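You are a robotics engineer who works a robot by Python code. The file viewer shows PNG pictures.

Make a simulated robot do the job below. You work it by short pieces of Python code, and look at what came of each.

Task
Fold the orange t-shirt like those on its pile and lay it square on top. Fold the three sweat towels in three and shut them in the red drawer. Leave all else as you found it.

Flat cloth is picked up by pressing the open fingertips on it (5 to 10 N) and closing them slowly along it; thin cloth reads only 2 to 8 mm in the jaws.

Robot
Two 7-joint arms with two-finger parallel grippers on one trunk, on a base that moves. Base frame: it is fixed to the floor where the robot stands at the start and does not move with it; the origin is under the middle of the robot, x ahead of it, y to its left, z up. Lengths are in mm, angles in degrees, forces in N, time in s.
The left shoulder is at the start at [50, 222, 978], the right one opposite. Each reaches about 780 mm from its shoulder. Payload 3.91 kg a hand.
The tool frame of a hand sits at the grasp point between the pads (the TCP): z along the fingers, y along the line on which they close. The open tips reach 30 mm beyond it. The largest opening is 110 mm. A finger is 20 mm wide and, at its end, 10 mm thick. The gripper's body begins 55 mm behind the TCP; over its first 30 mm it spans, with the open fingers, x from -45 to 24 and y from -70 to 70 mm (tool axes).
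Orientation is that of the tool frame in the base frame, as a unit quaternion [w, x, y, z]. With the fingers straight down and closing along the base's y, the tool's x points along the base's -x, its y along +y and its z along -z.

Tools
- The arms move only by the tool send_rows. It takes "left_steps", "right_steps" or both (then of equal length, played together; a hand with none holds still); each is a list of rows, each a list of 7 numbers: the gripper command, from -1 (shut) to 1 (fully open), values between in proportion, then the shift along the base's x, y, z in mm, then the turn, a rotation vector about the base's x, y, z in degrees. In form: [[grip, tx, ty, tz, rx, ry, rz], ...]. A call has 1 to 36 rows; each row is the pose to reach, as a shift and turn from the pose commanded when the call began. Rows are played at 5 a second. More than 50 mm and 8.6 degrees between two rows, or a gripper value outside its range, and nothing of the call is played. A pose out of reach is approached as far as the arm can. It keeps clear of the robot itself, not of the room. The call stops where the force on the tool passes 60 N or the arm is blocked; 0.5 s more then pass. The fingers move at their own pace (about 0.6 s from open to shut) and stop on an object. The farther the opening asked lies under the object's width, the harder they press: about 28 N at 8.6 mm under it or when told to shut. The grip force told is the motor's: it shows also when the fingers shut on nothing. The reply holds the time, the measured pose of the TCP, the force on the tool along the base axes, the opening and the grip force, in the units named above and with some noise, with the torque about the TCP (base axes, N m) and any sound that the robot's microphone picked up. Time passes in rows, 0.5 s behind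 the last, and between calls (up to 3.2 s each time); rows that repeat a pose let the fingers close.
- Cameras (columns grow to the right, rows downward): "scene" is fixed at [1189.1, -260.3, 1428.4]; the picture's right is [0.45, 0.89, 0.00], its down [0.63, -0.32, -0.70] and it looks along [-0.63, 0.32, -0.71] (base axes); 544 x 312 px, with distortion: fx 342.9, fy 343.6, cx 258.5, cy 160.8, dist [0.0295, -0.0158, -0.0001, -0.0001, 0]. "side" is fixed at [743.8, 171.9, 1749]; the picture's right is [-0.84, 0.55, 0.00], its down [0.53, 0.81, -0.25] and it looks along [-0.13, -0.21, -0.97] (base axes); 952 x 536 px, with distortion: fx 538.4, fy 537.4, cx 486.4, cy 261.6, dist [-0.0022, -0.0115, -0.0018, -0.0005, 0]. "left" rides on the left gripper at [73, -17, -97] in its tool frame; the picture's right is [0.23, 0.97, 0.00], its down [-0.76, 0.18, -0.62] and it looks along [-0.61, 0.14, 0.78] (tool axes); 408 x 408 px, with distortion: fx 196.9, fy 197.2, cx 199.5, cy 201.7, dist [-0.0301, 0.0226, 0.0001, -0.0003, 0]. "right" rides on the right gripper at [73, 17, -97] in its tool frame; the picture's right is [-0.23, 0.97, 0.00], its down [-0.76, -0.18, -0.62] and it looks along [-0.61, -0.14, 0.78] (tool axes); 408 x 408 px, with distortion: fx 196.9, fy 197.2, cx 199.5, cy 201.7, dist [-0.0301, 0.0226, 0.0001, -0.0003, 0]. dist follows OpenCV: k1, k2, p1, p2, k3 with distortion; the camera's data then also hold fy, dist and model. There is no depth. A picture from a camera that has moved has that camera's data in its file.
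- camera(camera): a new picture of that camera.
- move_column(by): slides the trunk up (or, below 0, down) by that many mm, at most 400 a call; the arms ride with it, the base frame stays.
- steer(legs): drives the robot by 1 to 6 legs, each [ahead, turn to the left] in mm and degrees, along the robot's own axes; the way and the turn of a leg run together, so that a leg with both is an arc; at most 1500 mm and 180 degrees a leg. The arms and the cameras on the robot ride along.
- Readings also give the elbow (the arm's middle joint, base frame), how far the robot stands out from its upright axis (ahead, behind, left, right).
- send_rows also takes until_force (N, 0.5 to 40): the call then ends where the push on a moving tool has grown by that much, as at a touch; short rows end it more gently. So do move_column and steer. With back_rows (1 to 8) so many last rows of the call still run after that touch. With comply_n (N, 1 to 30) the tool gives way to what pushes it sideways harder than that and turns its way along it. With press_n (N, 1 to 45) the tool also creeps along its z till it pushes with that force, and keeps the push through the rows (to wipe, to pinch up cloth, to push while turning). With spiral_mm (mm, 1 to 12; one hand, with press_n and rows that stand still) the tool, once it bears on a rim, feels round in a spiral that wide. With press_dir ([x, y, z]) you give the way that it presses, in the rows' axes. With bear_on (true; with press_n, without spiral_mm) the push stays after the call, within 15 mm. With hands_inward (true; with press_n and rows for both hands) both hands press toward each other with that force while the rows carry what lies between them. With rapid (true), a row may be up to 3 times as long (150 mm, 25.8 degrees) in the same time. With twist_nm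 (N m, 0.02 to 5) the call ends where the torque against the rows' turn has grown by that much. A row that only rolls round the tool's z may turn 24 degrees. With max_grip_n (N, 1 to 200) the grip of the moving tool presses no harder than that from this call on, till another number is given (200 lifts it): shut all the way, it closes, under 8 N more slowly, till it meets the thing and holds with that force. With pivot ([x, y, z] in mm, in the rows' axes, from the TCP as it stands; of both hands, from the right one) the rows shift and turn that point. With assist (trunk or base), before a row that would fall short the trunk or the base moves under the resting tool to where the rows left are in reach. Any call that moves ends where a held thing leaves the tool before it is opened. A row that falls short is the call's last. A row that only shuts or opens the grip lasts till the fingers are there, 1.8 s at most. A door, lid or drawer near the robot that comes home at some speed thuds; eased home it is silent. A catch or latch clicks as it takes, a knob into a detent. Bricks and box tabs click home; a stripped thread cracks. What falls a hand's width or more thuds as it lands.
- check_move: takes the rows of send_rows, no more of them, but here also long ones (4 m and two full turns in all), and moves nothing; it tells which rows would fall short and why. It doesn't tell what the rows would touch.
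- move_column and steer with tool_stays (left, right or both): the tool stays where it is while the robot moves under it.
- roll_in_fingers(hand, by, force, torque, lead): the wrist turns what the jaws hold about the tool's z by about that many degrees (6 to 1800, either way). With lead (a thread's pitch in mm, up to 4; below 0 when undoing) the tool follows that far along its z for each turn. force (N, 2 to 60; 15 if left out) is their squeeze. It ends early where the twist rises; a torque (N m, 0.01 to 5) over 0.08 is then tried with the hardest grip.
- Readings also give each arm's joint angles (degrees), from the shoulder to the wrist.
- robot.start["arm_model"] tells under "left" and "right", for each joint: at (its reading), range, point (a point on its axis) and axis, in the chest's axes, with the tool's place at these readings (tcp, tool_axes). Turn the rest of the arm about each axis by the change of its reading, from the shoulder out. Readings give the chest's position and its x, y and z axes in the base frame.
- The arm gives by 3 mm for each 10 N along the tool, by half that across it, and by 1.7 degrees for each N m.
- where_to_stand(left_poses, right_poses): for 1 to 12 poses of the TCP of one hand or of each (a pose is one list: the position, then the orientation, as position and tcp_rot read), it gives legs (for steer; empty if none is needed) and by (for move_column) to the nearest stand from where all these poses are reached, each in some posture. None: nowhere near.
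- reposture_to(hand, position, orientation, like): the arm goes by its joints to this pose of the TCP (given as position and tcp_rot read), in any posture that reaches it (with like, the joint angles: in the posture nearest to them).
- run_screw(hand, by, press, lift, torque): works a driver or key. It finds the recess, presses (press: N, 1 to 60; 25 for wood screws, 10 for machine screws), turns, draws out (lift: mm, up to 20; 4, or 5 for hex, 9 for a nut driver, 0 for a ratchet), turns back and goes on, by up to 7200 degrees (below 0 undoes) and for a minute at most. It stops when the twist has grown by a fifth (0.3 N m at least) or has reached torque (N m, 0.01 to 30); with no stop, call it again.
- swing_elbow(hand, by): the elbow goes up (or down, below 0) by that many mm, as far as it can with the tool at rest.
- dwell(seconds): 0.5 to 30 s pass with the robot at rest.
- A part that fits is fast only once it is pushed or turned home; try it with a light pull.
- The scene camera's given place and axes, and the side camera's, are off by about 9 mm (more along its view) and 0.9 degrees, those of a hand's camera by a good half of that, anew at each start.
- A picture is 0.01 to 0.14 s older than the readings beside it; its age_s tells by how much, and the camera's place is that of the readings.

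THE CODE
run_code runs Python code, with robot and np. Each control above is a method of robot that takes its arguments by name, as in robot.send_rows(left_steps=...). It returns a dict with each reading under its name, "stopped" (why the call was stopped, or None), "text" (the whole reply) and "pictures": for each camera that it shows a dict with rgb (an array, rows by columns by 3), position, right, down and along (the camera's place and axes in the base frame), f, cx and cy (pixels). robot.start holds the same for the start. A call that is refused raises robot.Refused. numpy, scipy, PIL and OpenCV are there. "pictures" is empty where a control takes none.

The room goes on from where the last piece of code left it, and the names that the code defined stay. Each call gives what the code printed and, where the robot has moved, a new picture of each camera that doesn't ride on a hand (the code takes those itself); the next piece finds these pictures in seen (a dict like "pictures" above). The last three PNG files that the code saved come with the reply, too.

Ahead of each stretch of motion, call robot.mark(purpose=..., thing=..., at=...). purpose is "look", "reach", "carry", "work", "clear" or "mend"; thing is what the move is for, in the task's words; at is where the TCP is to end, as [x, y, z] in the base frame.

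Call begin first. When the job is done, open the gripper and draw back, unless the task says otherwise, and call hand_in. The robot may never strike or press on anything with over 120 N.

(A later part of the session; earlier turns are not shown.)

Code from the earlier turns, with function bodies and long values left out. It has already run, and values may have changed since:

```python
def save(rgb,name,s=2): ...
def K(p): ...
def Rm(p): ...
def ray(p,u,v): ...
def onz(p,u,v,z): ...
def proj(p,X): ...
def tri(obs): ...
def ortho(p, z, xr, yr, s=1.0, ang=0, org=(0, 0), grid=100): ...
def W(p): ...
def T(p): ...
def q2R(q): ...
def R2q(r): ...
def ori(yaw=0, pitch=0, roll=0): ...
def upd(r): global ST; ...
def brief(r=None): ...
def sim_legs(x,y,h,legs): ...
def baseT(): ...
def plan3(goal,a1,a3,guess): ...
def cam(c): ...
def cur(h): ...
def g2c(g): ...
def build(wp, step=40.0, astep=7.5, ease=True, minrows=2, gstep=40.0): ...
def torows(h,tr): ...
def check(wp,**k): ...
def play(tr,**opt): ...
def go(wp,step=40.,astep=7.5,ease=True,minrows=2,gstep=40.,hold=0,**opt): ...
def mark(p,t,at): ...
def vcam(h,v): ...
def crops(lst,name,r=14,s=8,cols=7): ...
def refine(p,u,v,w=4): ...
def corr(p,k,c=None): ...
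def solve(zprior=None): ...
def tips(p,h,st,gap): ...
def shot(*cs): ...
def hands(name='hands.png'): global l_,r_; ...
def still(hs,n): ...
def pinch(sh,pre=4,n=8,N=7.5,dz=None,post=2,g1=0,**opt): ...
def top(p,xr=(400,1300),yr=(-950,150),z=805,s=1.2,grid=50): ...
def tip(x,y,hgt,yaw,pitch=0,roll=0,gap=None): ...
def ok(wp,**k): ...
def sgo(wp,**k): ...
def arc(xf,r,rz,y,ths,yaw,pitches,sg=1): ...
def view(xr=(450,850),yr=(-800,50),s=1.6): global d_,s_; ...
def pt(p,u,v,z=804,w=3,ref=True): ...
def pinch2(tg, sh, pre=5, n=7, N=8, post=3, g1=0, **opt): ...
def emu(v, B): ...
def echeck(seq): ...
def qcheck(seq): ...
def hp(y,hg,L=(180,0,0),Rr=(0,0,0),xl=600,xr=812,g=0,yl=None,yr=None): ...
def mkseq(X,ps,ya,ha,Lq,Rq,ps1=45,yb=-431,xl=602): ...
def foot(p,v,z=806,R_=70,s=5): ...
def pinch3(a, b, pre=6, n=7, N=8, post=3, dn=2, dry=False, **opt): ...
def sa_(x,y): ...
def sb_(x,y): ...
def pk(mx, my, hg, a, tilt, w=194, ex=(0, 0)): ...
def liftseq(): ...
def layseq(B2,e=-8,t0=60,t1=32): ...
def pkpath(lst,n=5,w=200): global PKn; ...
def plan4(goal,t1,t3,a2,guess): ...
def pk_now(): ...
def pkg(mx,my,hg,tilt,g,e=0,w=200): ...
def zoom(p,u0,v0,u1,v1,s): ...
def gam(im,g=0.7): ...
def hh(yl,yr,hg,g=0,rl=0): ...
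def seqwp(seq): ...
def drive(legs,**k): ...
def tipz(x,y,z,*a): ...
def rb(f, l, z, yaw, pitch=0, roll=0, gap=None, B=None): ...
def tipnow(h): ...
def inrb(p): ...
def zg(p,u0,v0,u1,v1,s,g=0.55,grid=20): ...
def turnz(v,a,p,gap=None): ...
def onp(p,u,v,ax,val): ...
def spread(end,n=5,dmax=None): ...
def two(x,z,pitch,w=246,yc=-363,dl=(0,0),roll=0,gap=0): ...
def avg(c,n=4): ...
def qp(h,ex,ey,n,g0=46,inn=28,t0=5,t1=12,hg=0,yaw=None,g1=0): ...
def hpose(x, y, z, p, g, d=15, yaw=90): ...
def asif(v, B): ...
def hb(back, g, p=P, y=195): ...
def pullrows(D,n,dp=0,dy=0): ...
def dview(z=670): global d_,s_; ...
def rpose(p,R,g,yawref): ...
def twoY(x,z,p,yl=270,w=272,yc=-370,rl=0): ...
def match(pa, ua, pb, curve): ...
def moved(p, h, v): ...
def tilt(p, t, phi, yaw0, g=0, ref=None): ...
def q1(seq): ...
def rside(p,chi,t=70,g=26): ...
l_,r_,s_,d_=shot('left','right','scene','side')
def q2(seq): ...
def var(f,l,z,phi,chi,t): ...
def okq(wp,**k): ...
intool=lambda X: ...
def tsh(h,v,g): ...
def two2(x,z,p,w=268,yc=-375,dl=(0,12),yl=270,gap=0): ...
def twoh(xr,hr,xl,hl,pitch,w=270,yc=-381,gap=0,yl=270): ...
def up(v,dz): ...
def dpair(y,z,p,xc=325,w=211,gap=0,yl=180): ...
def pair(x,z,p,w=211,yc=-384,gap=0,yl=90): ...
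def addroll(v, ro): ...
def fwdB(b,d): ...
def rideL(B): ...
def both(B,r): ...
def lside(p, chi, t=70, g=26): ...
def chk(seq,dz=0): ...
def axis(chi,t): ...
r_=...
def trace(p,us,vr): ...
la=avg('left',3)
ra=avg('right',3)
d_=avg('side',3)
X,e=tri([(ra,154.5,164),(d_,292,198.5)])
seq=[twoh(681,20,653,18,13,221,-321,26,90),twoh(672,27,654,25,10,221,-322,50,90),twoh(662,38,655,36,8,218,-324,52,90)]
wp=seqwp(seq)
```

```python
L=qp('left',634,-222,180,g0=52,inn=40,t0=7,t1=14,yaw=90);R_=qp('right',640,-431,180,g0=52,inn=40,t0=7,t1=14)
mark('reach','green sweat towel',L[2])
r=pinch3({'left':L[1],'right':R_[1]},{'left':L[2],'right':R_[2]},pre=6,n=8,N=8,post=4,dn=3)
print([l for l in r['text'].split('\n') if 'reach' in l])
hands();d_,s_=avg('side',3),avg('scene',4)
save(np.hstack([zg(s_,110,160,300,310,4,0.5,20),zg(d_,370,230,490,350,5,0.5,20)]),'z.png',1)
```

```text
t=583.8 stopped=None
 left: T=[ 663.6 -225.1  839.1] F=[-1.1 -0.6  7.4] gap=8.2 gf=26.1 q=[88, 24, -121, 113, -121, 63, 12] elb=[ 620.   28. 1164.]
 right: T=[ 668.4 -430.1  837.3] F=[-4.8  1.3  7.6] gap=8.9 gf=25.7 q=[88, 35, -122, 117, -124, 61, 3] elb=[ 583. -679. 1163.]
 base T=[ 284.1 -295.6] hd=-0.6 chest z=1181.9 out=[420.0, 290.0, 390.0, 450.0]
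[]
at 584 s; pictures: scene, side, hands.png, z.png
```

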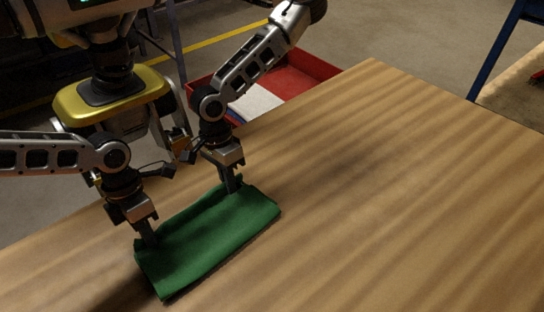

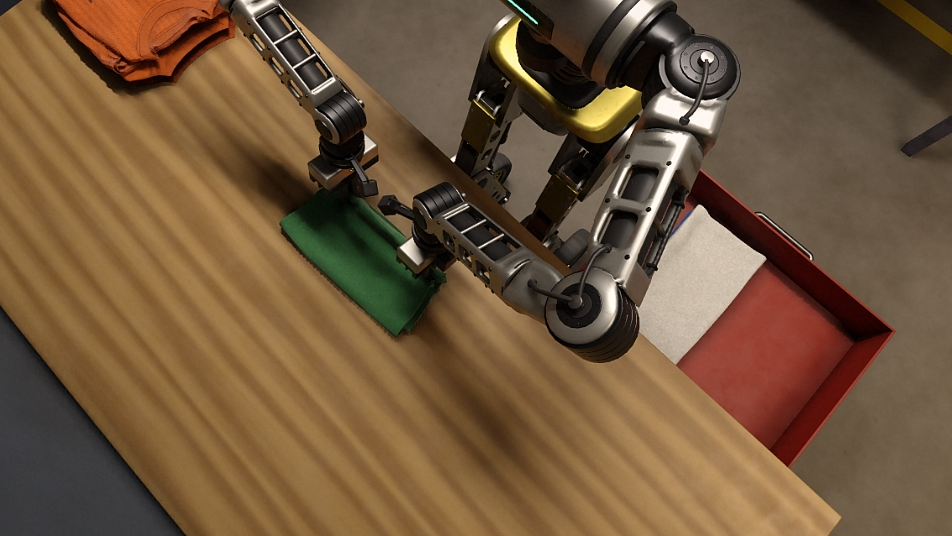

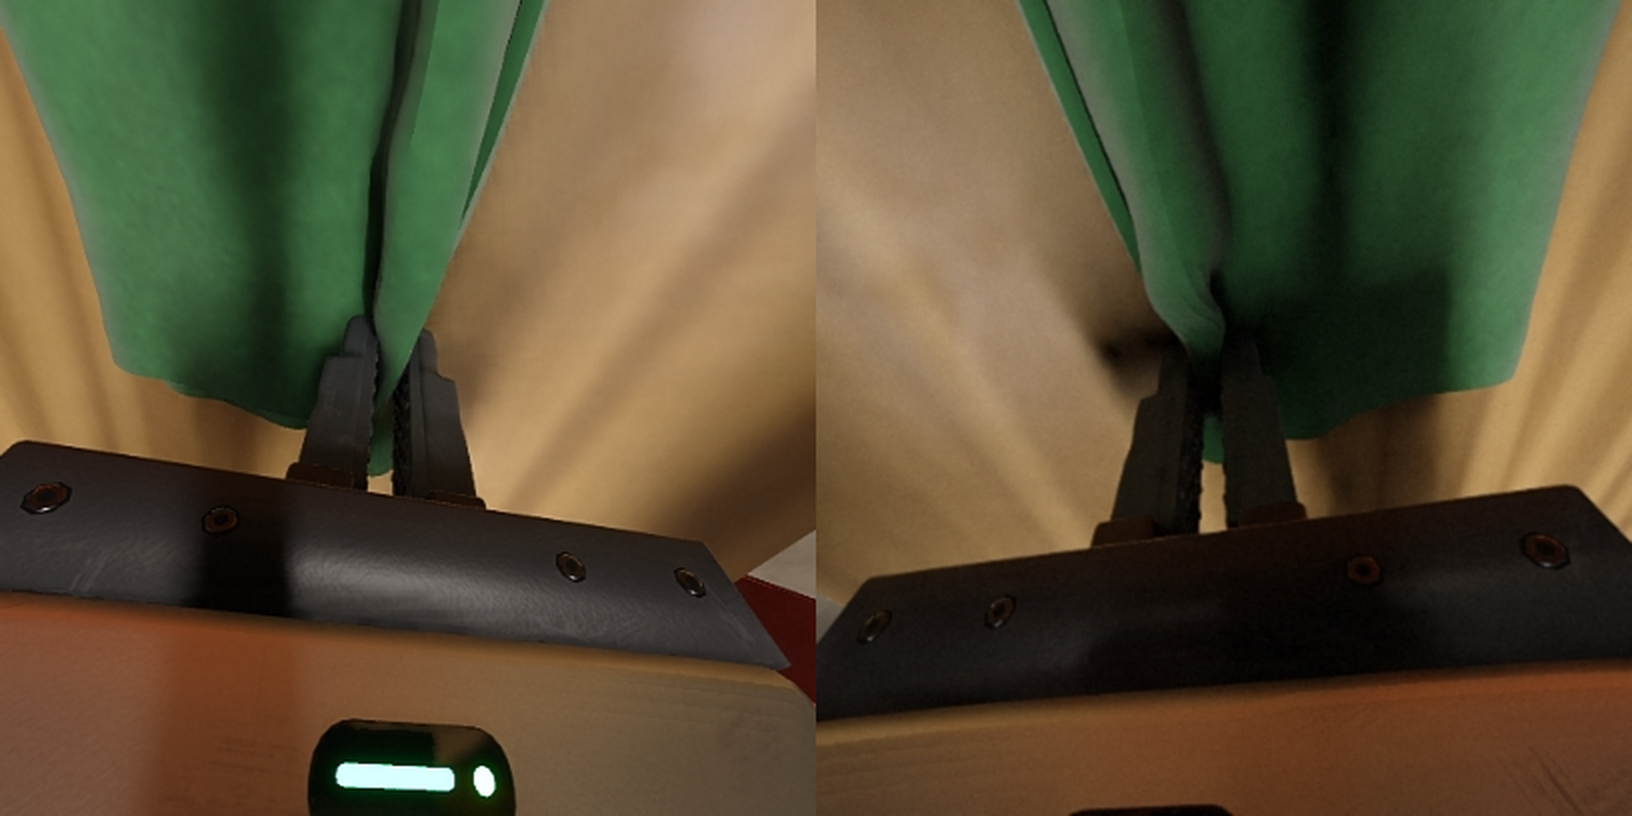

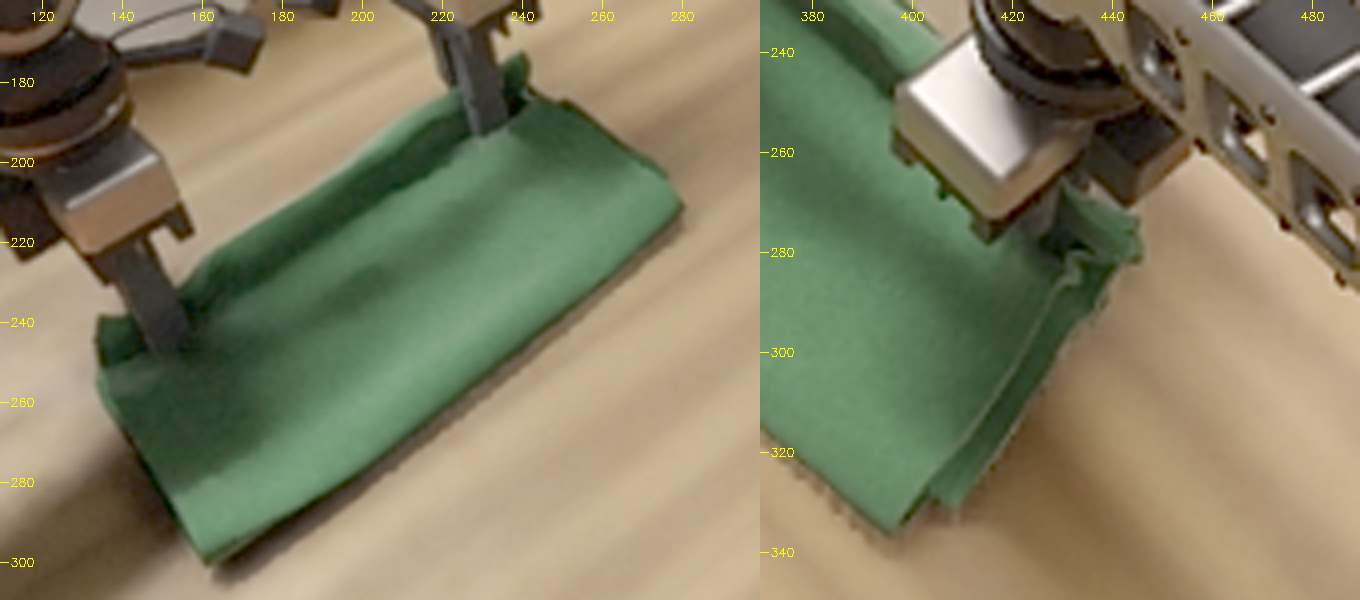

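```python
import inspect
print(baseT())
```

```text
[ 284.1 -295.6   -0.6]
at 584 s; pictures: none, as the robot has not moved
```

```python
brief()
print(cur('left'),cur('right'),tipnow('left'),tipnow('right'))
view(xr=(560,900),yr=(-600,-50),s=1.8)
seq=[twoh(680,22,678,22,13,208,-328,0,90),twoh(705,80,705,80,10,208,-331,0,90),pair(715,1000,4,208,-335,0,90)]
for s in seq: print({h:np.round(v,0).tolist() for h,v in s.items()})
print(ok(seqwp(seq),step=28))
```

```text
t=583.8 stopped=None
 left: T=[ 663.6 -225.1  839.1] F=[-1.1 -0.6  7.4] gap=8.2 gf=26.1 q=[88, 24, -121, 113, -121, 63, 12] elb=[ 620.   28. 1164.]
 right: T=[ 668.4 -430.1  837.3] F=[-4.8  1.3  7.6] gap=8.9 gf=25.7 q=[88, 35, -122, 117, -124, 61, 3] elb=[ 583. -679. 1163.]
 base T=[ 284.1 -295.6] hd=-0.6 chest z=1181.9 out=[420.0, 290.0, 390.0, 450.0]
[ 663.6 -225.1  839.1   89.7   14.    -0.4    0. ] [ 668.4 -430.1  837.3  -89.7   14.4    0.3    0. ] [ 670.9 -225.3  810. ] [ 675.8 -429.9  808.2]
{'left': [671.0, -224.0, 853.0, 90.0, 13.0, 0.0, 0.0], 'right': [673.0, -432.0, 853.0, -90.0, 13.0, 0.0, 0.0]}
{'left': [700.0, -227.0, 912.0, 90.0, 10.0, 0.0, 0.0], 'right': [700.0, -435.0, 912.0, -90.0, 10.0, 0.0, 0.0]}
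{'left': [713.0, -231.0, 1030.0, 90.0, 4.0, 0.0, 0.0], 'right': [713.0, -439.0, 1030.0, -90.0, 4.0, 0.0, 0.0]}
9 rows: every row is in reach
True
at 584 s; pictures: scene, side, hands.png, top.png
```

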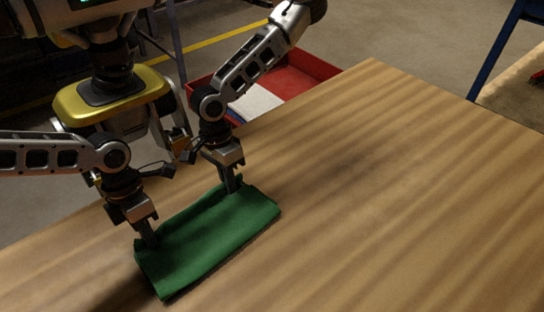

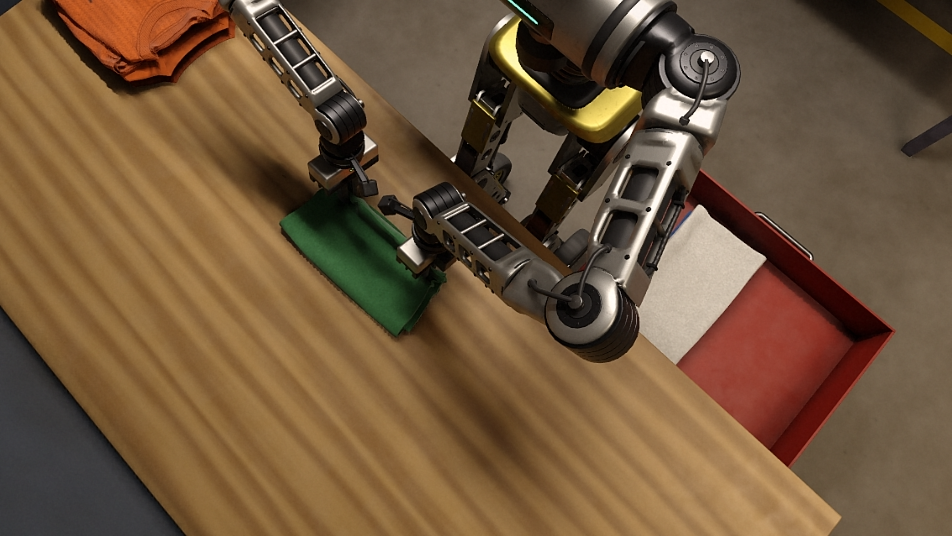

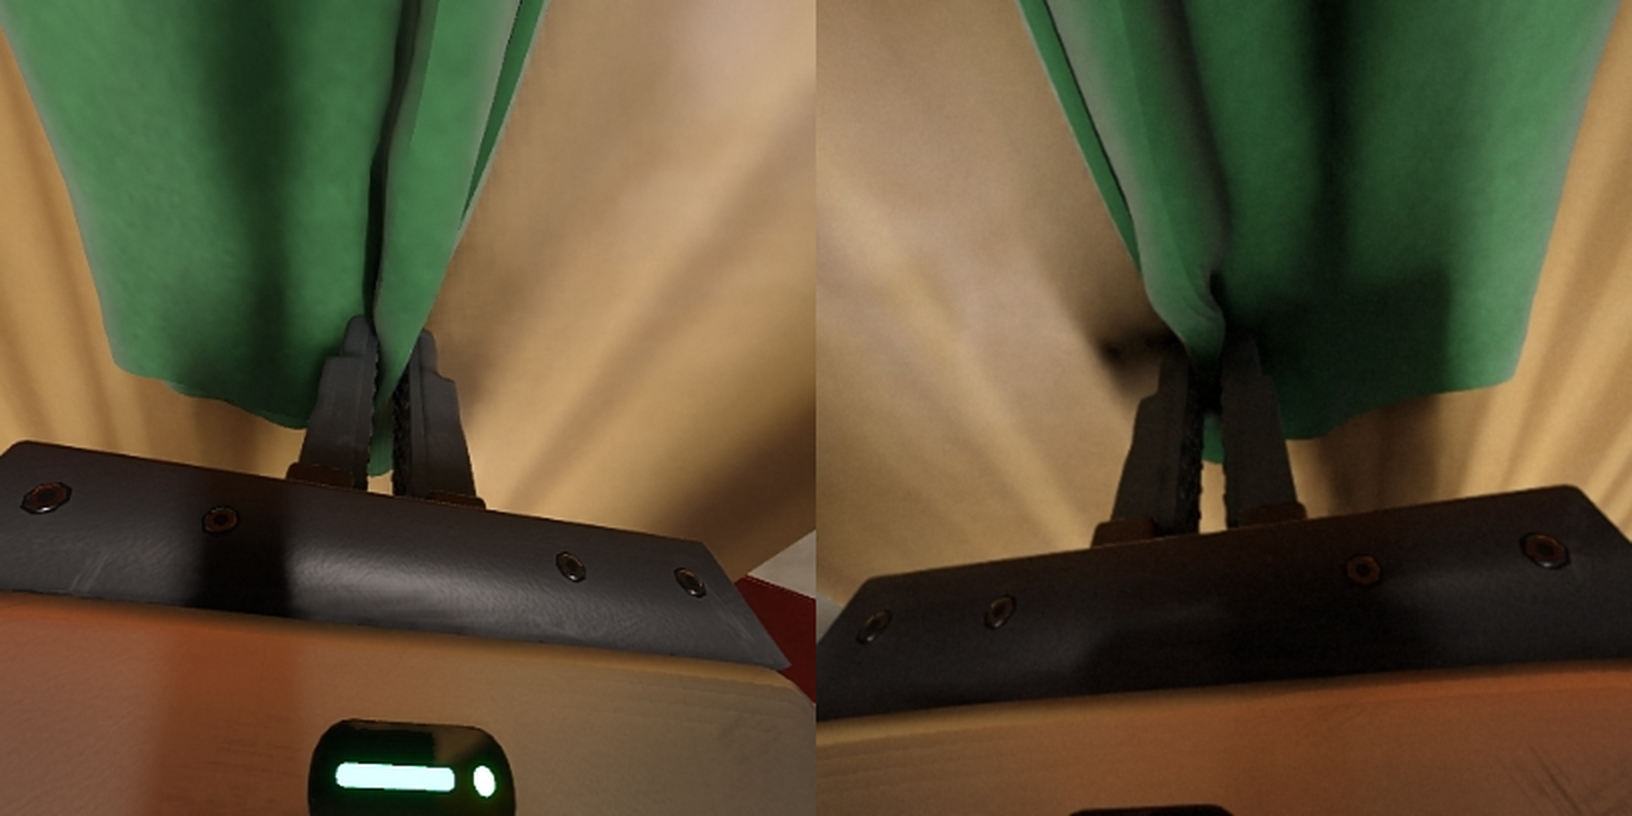

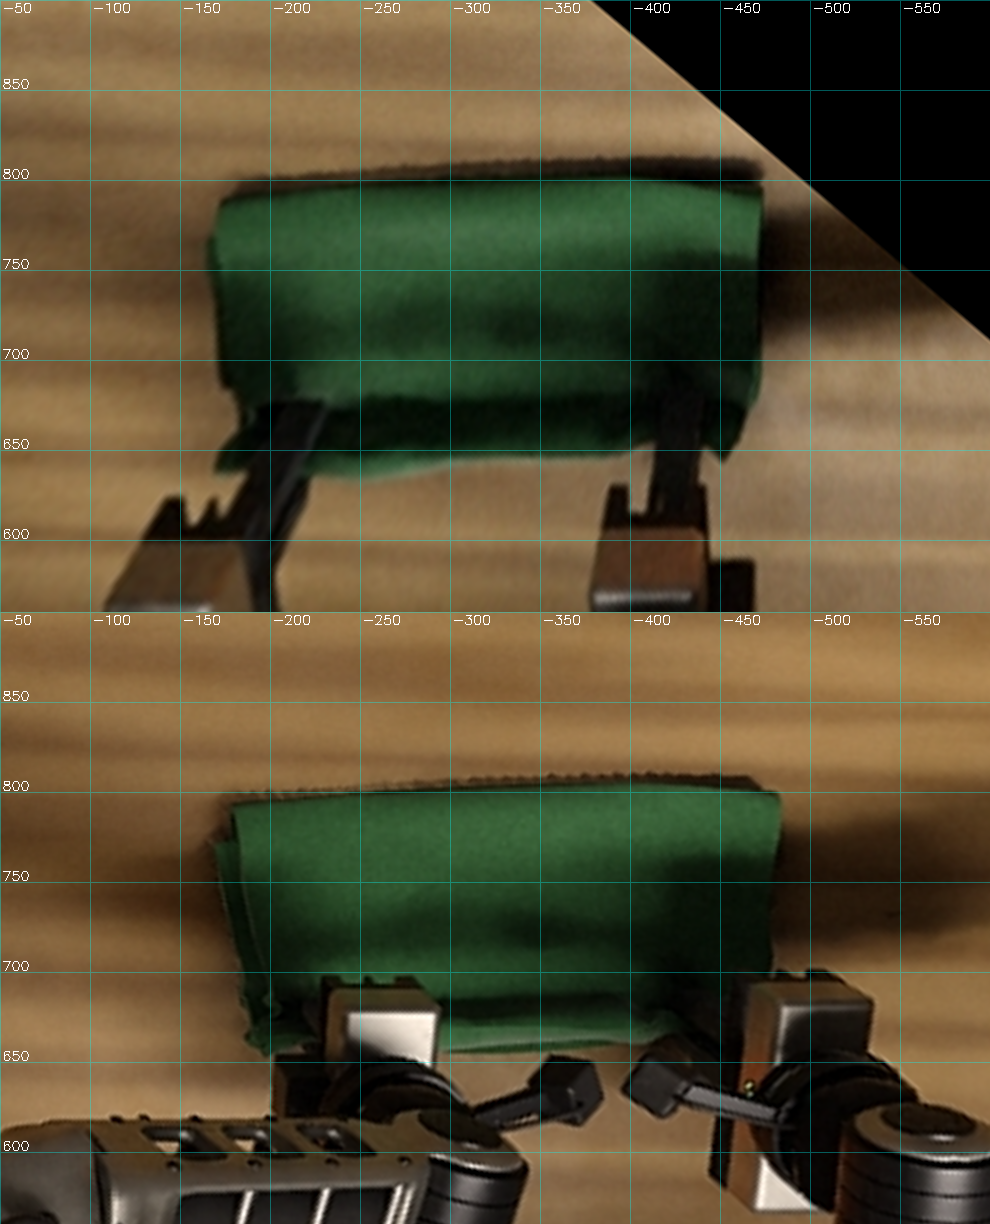

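```python
mark('carry','green sweat towel',seq[-1]['left'])
r=sgo(seqwp(seq),step=28)
hands()
s_=avg('scene',3); d_=avg('side',2)
save(zg(s_,90,40,350,300,4),'a.png',1)
```

```text
9 rows: every row is in reach
t=586.0 stopped=None
 left: T=[ 713.3 -229.  1024.8] F=[ 0.5 -0.  -1.5] gap=7.3 gf=23.3 q=[107, 26, -105, 103, -80, 79, -15] elb=[ 606.   39. 1260.]
 right: T=[ 713.9 -439.8 1026.5] F=[-0.5  0.6 -0.6] gap=6.9 gf=19.4 q=[109, 38, -107, 108, -81, 79, -24] elb=[ 564. -690. 1258.]
 base T=[ 284.1 -295.6] hd=-0.6 chest z=1183.1 out=[480.0, 290.0, 400.0, 460.0]
at 588 s; pictures: scene, side, hands.png, a.png
```

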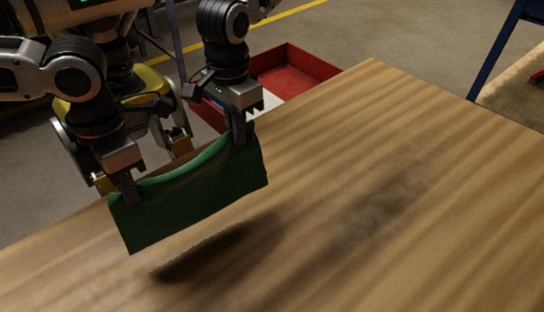

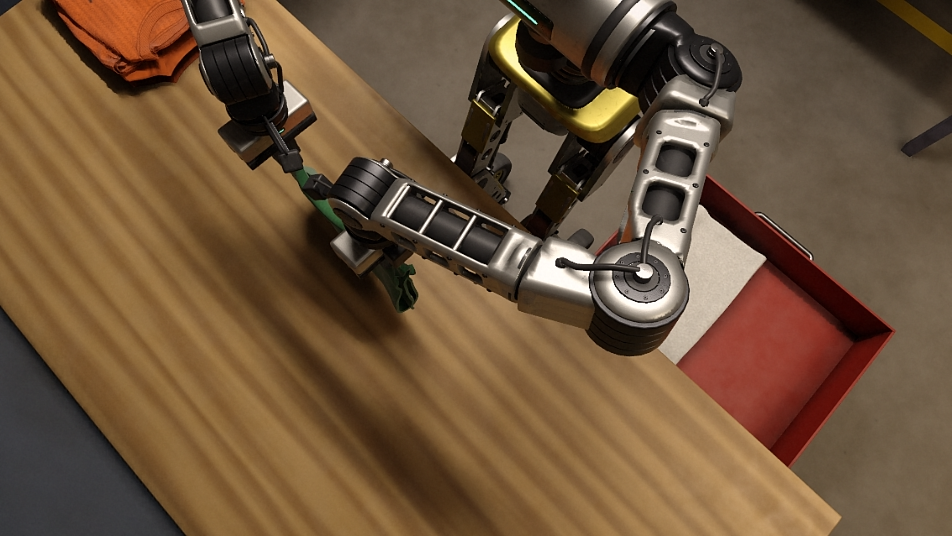

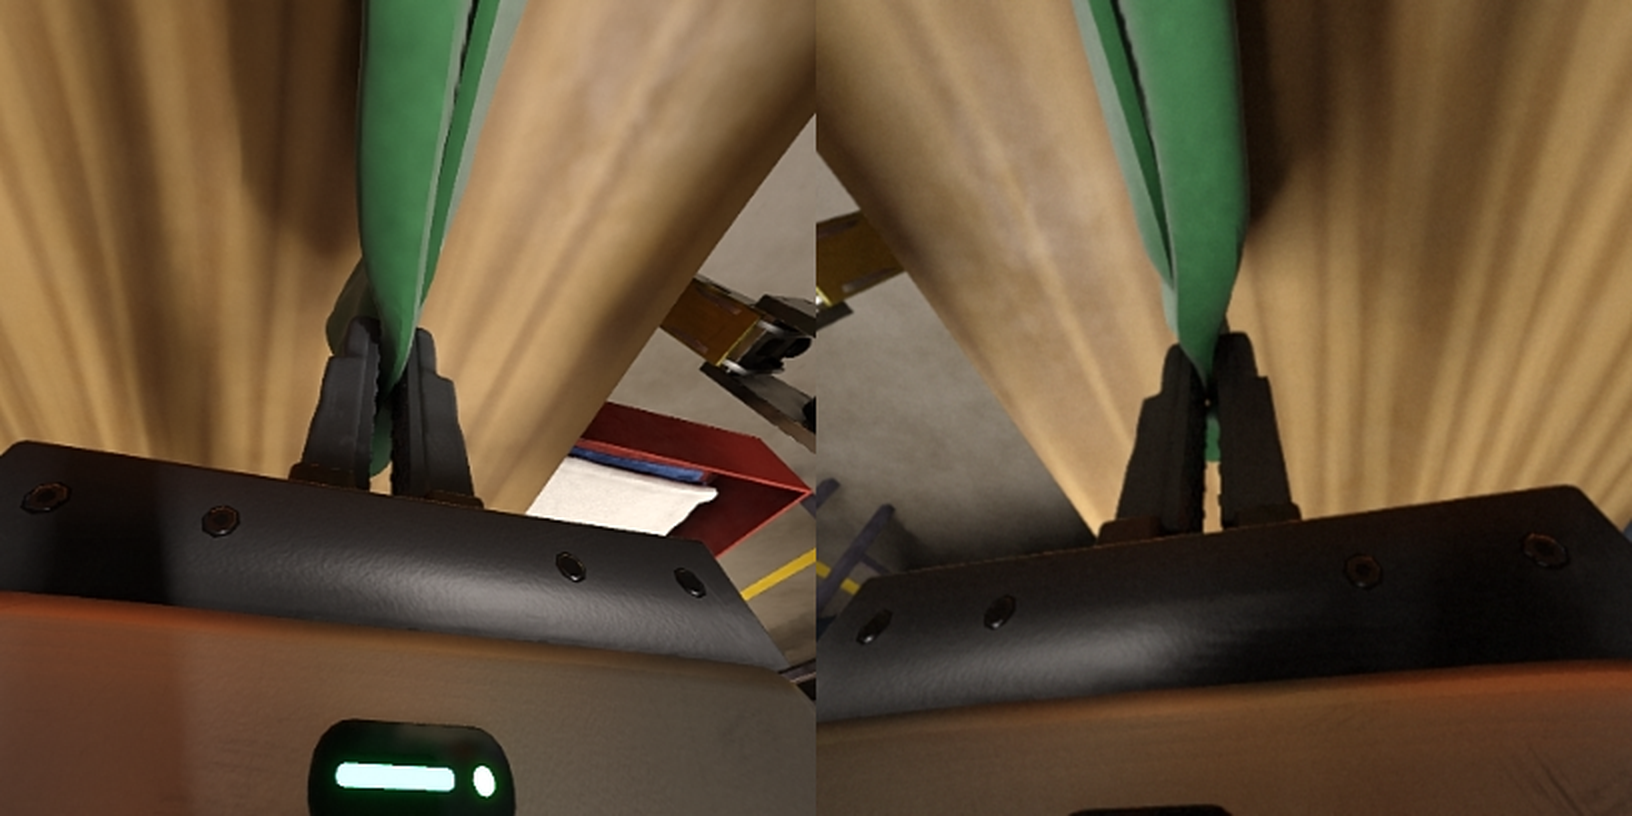

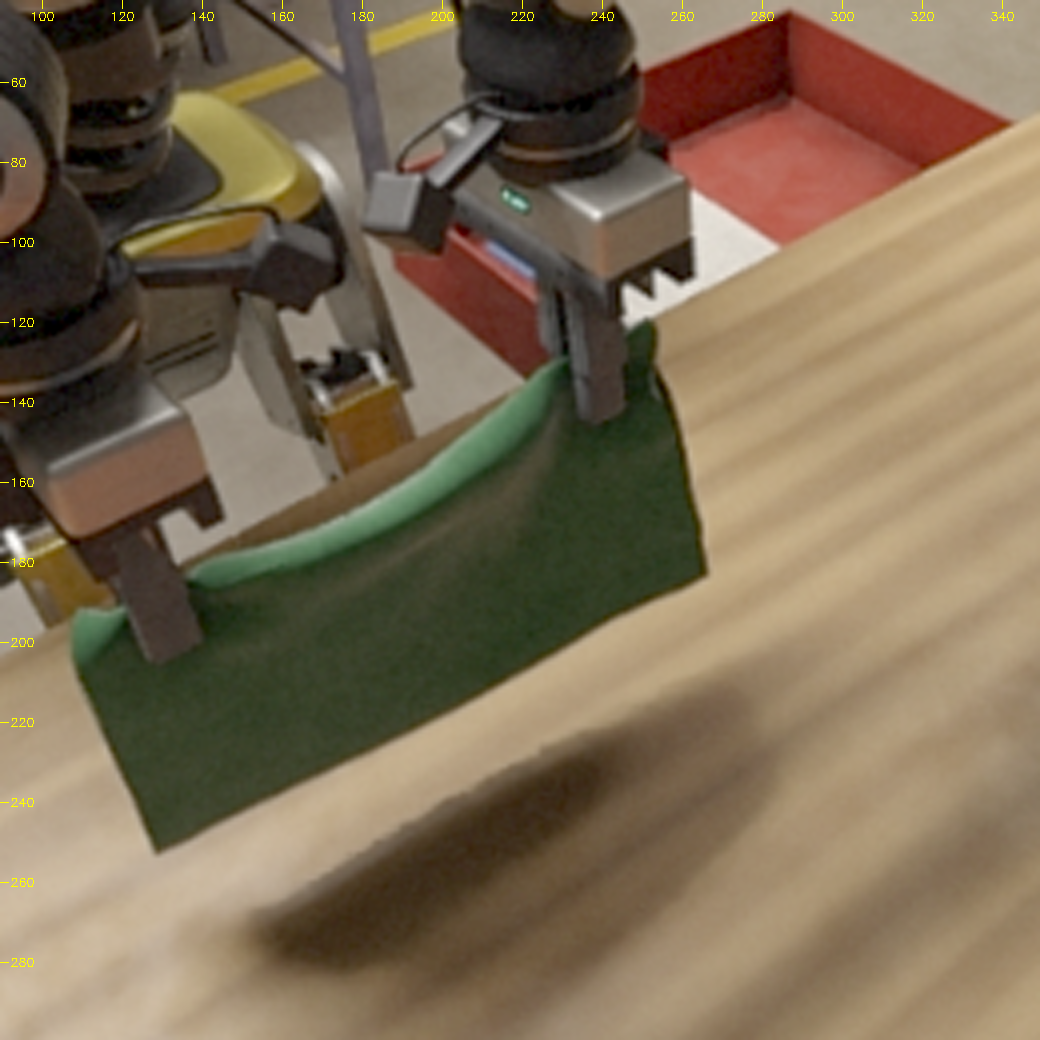

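```python
for uv in [(129,252),(266,183),(108,194),(252,120)]:
    print(uv,onp(s_,*uv,0,716).round(0))
save(zg(d_,280,150,440,330,5),'a.png',1)
save(np.hstack([zg(l_,130,0,300,260,3.5),zg(r_,110,0,280,260,3.5)]),'b.png',1)
```

```text
(129, 252) [ 716. -478.  875.]
(266, 183) [ 716. -153.  821.]
(108, 194) [ 716. -468. 1029.]
(252, 120) [ 716. -194. 1027.]
at 588 s; pictures: a.png, b.png
```

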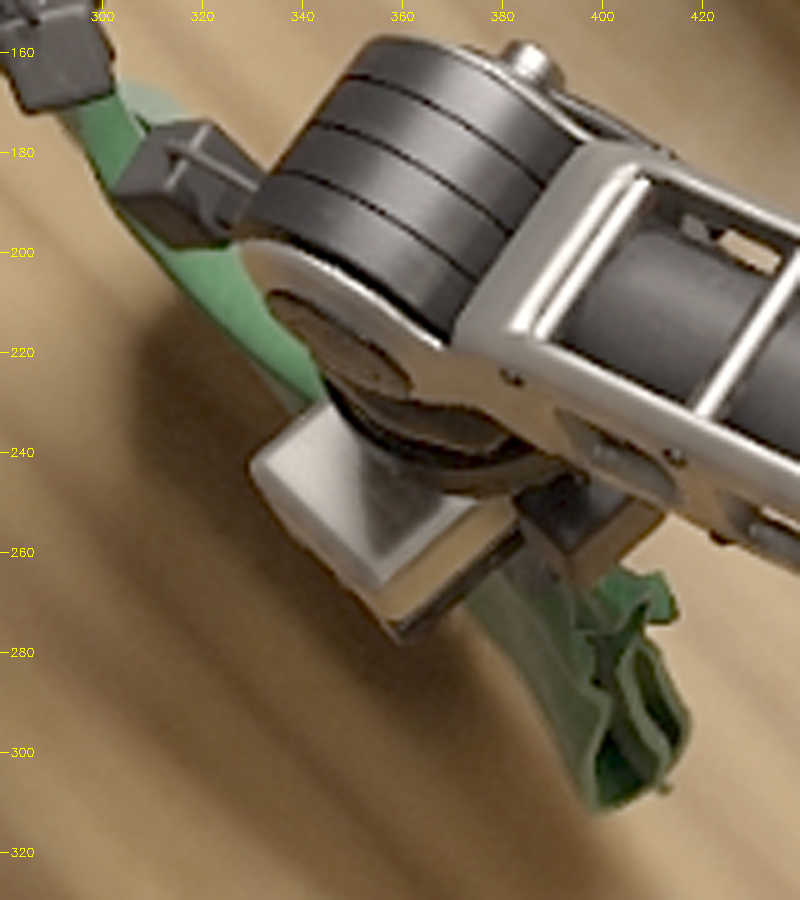

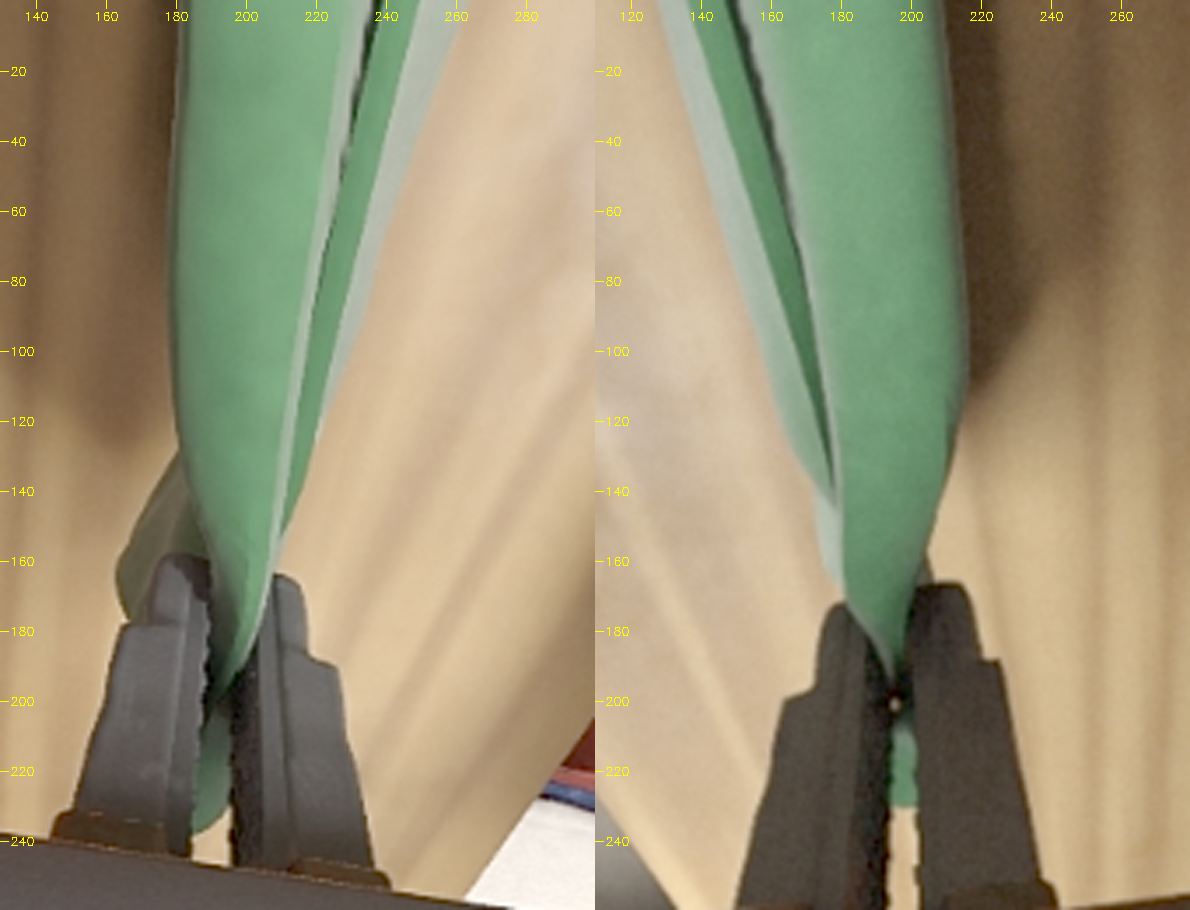

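```python
try:
    print(tri([(s_,266,183),(d_,399,311)]))
except Exception as e: print(e)
for x in (730,740,750,760): print(x,onp(s_,266,183,0,x).round(0),onp(d_,399,311,2,onp(s_,266,183,0,x)[2]).round(0))
```

```text
(array([780.5, -21.4, 884.2]), [1.1, 1.1])
730 [ 730. -166.  843.] [ 758. -198.  843.]
740 [ 740. -175.  859.] [ 758. -195.  859.]
750 [ 750. -184.  874.] [ 758. -191.  874.]
760 [ 760. -194.  890.] [ 758. -188.  890.]
at 588 s; pictures: none, as the robot has not moved
```

```python
hd=baseT()[2]
mark('carry','green sweat towel',[323,120,1030])
r=drive([[-24,90-hd]])
print(cur('left'),cur('right'),tipnow('left'),tipnow('right'))
hands()
s_=avg('scene',3); d_=avg('side',2)
save(zg(s_,150,0,380,180,5),'a.png',1)
```

```text
t=592.1 stopped=None
 left: T=[ 183.6  113.4 1024.6] F=[ 0.5  1.5 -2.9] gap=7.2 gf=22.7 q=[107, 26, -105, 103, -80, 80, -15] elb=[ -77.   -9. 1260.]
 right: T=[ 394.2  126.2 1026.3] F=[-1.2  0.1 -1. ] gap=6.4 gf=17.7 q=[109, 38, -107, 108, -81, 79, -24] elb=[ 651.   -9. 1258.]
 base T=[ 270.8 -307.4] hd=92.6 chest z=1183.1 out=[480.0, 290.0, 400.0, 460.0]
[ 183.6  113.4 1024.6  183.2   -1.     3.8    0. ] [ 394.2  126.2 1026.3    3.    -0.     3.9    0. ] [183.1 115.4 994.7] [394.1 128.2 996.4]
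at 593 s; pictures: scene, side, hands.png, a.png
```

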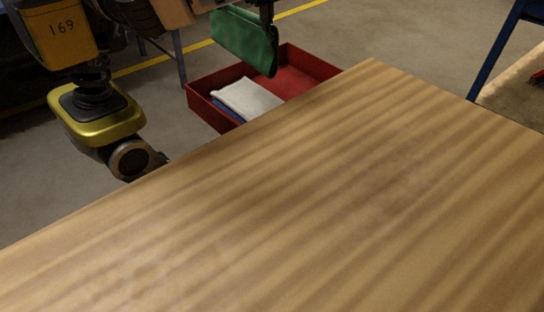

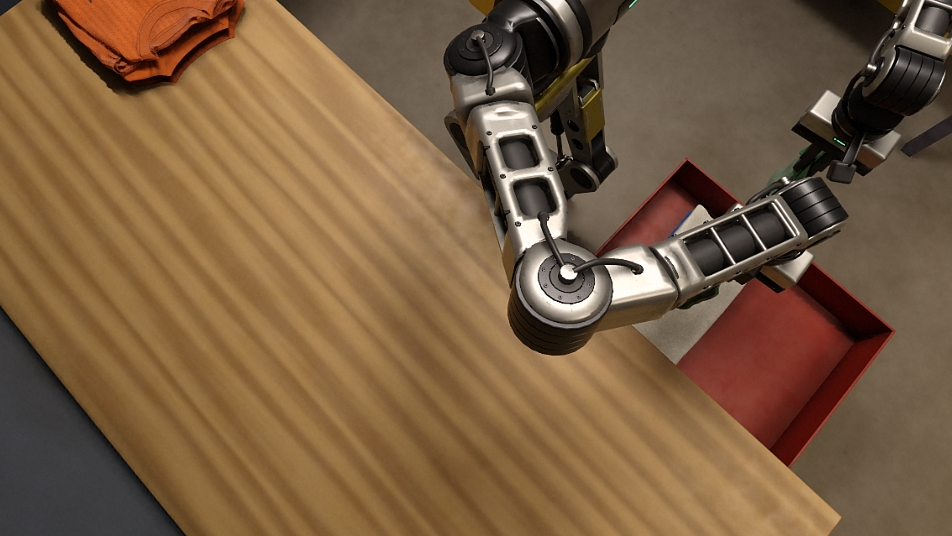

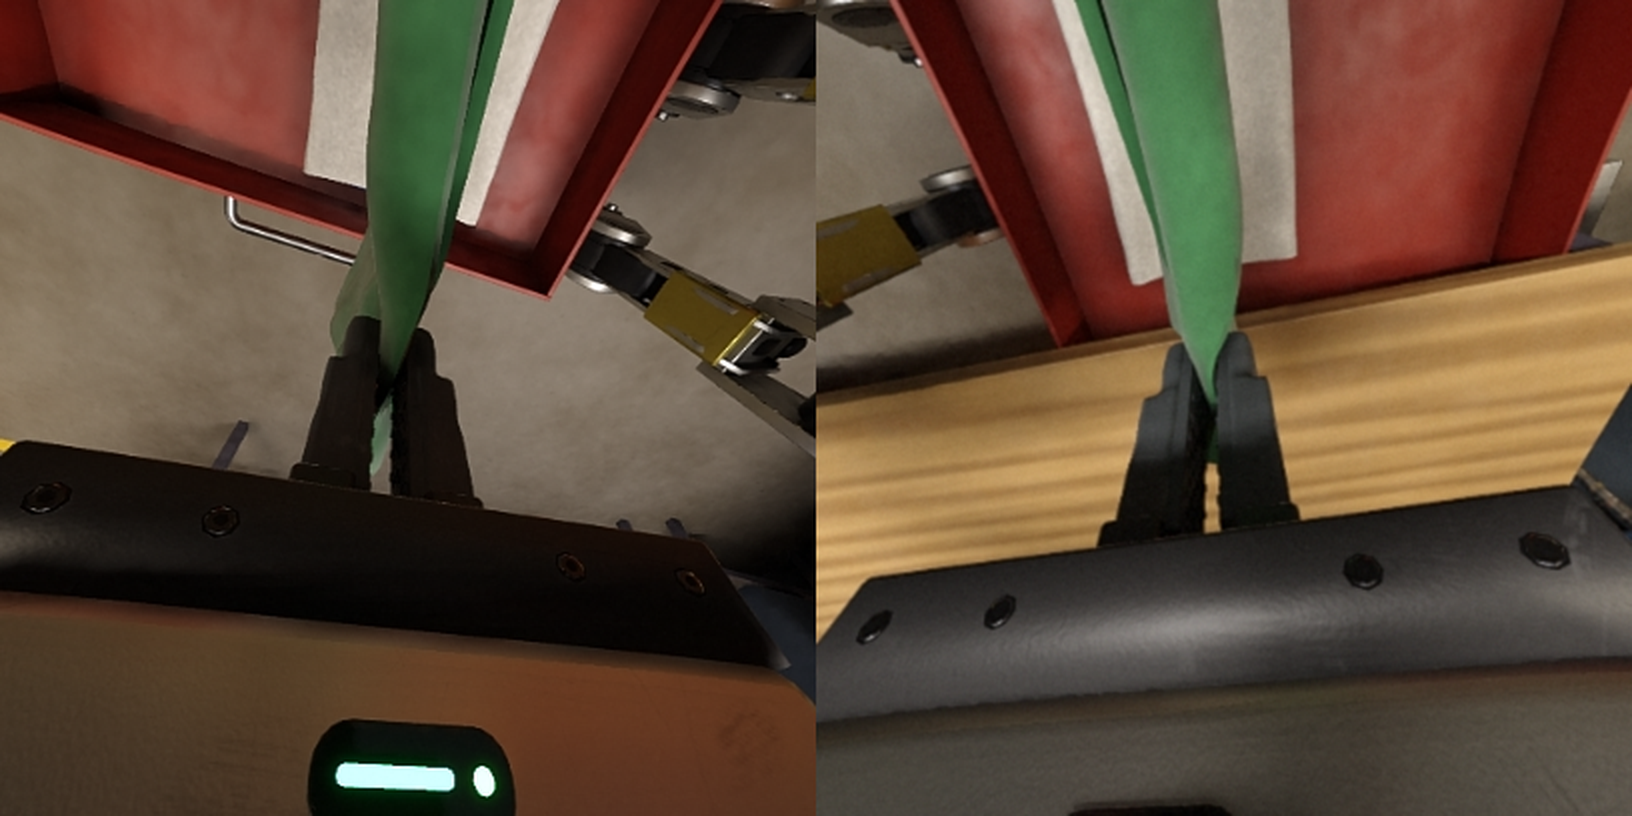

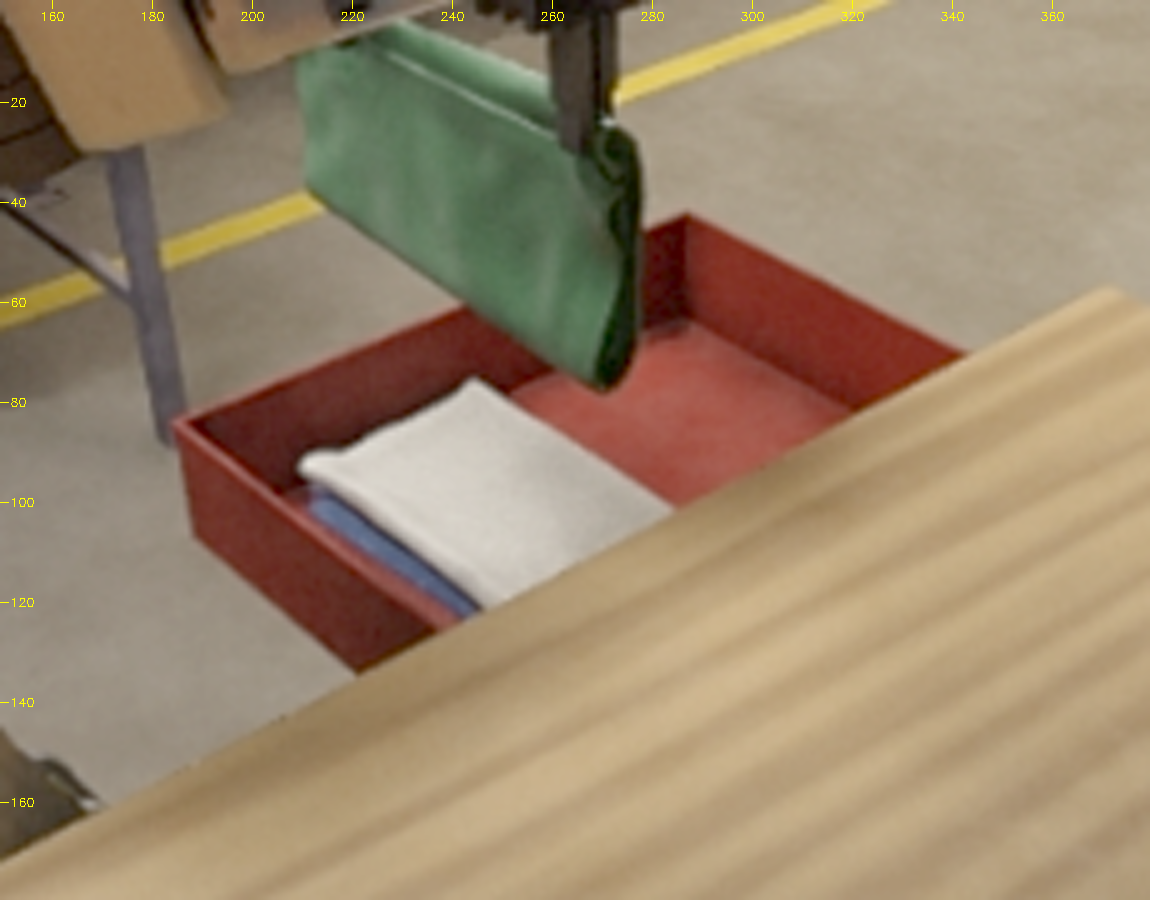

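```python
for x in (430,437,445): print(x,onp(s_,270,77,0,x).round(0), onp(s_,271,24,0,x).round(0))
for x in (135,143,150): print(x,onp(s_,211,37,0,x).round(0), onp(s_,209,12,0,x).round(0))
print('white far-left corner',onp(s_,244,75,2,700).round(0),'near-left',onp(s_,209,93,2,712).round(0))
wps=[(160,962,4),(210,895,7),(218,848,9),(194,812,12),(140,767,14),(101,736,15),(87,723,15)]
seq=[dpair(y,z,p,xc=323,w=209,yl=180) for y,z,p in wps]
print(ok(seqwp(seq),step=28))
rel=[dpair(84,727,13,323,209,24),dpair(77,735,8,323,209,48),dpair(69,776,5,323,209,48),dpair(70,850,5,323,209,48)]
print(chk(seq+rel))
```

```text
430 [430. 112. 864.] [ 430.  109. 1026.]
437 [437. 106. 870.] [ 437.  103. 1031.]
445 [445.  98. 876.] [ 445.   95. 1035.]
135 [135. 102. 884.] [135. 104. 968.]
143 [143.  97. 889.] [143.  99. 972.]
150 [150.  93. 893.] [150.  94. 975.]
white far-left corner [156. 225. 700.] near-left [187.  38. 712.]
15 rows: every row is in reach
True
ok
at 593 s; pictures: scene, side
```

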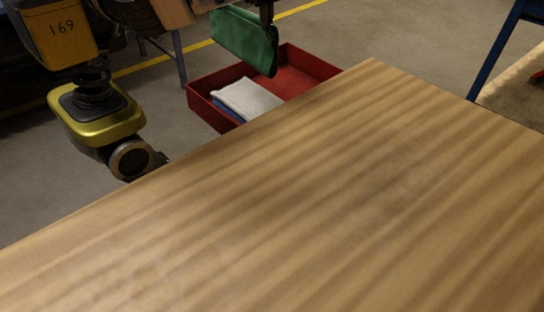

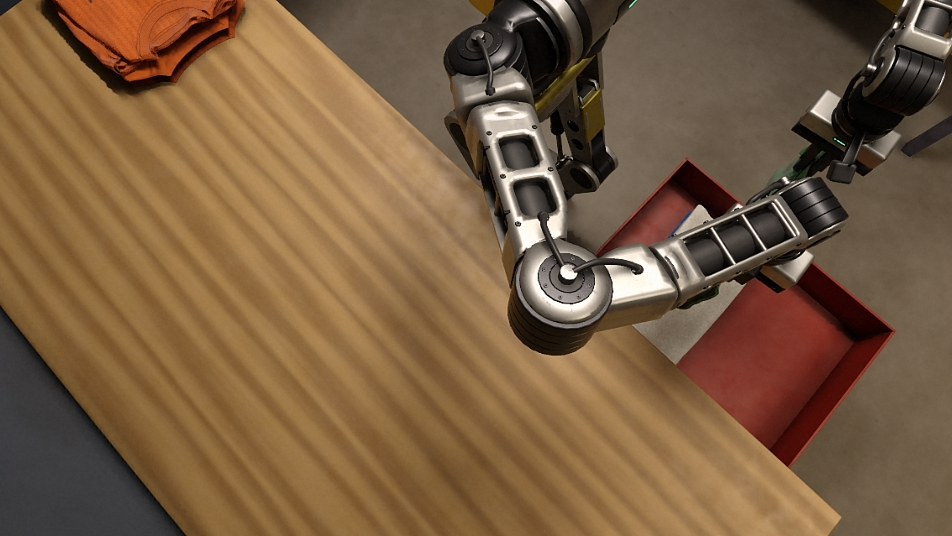

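```python
mark('carry','green sweat towel',seq[-1]['left'])
r=sgo(seqwp(seq),step=28)
hands()
s_=avg('scene',3); d_=avg('side',2)
save(zg(s_,150,0,380,180,5),'a.png',1)
```

```text
15 rows: every row is in reach
t=596.7 stopped=None
 left: T=[218.4  79.2 752. ] F=[ 0.3  1.6 -0.5] gap=7.2 gf=23.0 q=[77, 13, -125, 95, -128, 56, 11] elb=[ -13.   13. 1107.]
 right: T=[427.3  79.4 752.4] F=[-1.2 -1.1  0.5] gap=6.3 gf=17.8 q=[76, 38, -125, 107, -136, 54, 5] elb=[ 652.   -8. 1113.]
 base T=[ 270.8 -307.4] hd=92.6 chest z=1183.4 out=[430.0, 290.0, 340.0, 460.0]
at 597 s; pictures: scene, side, hands.png, a.png
```

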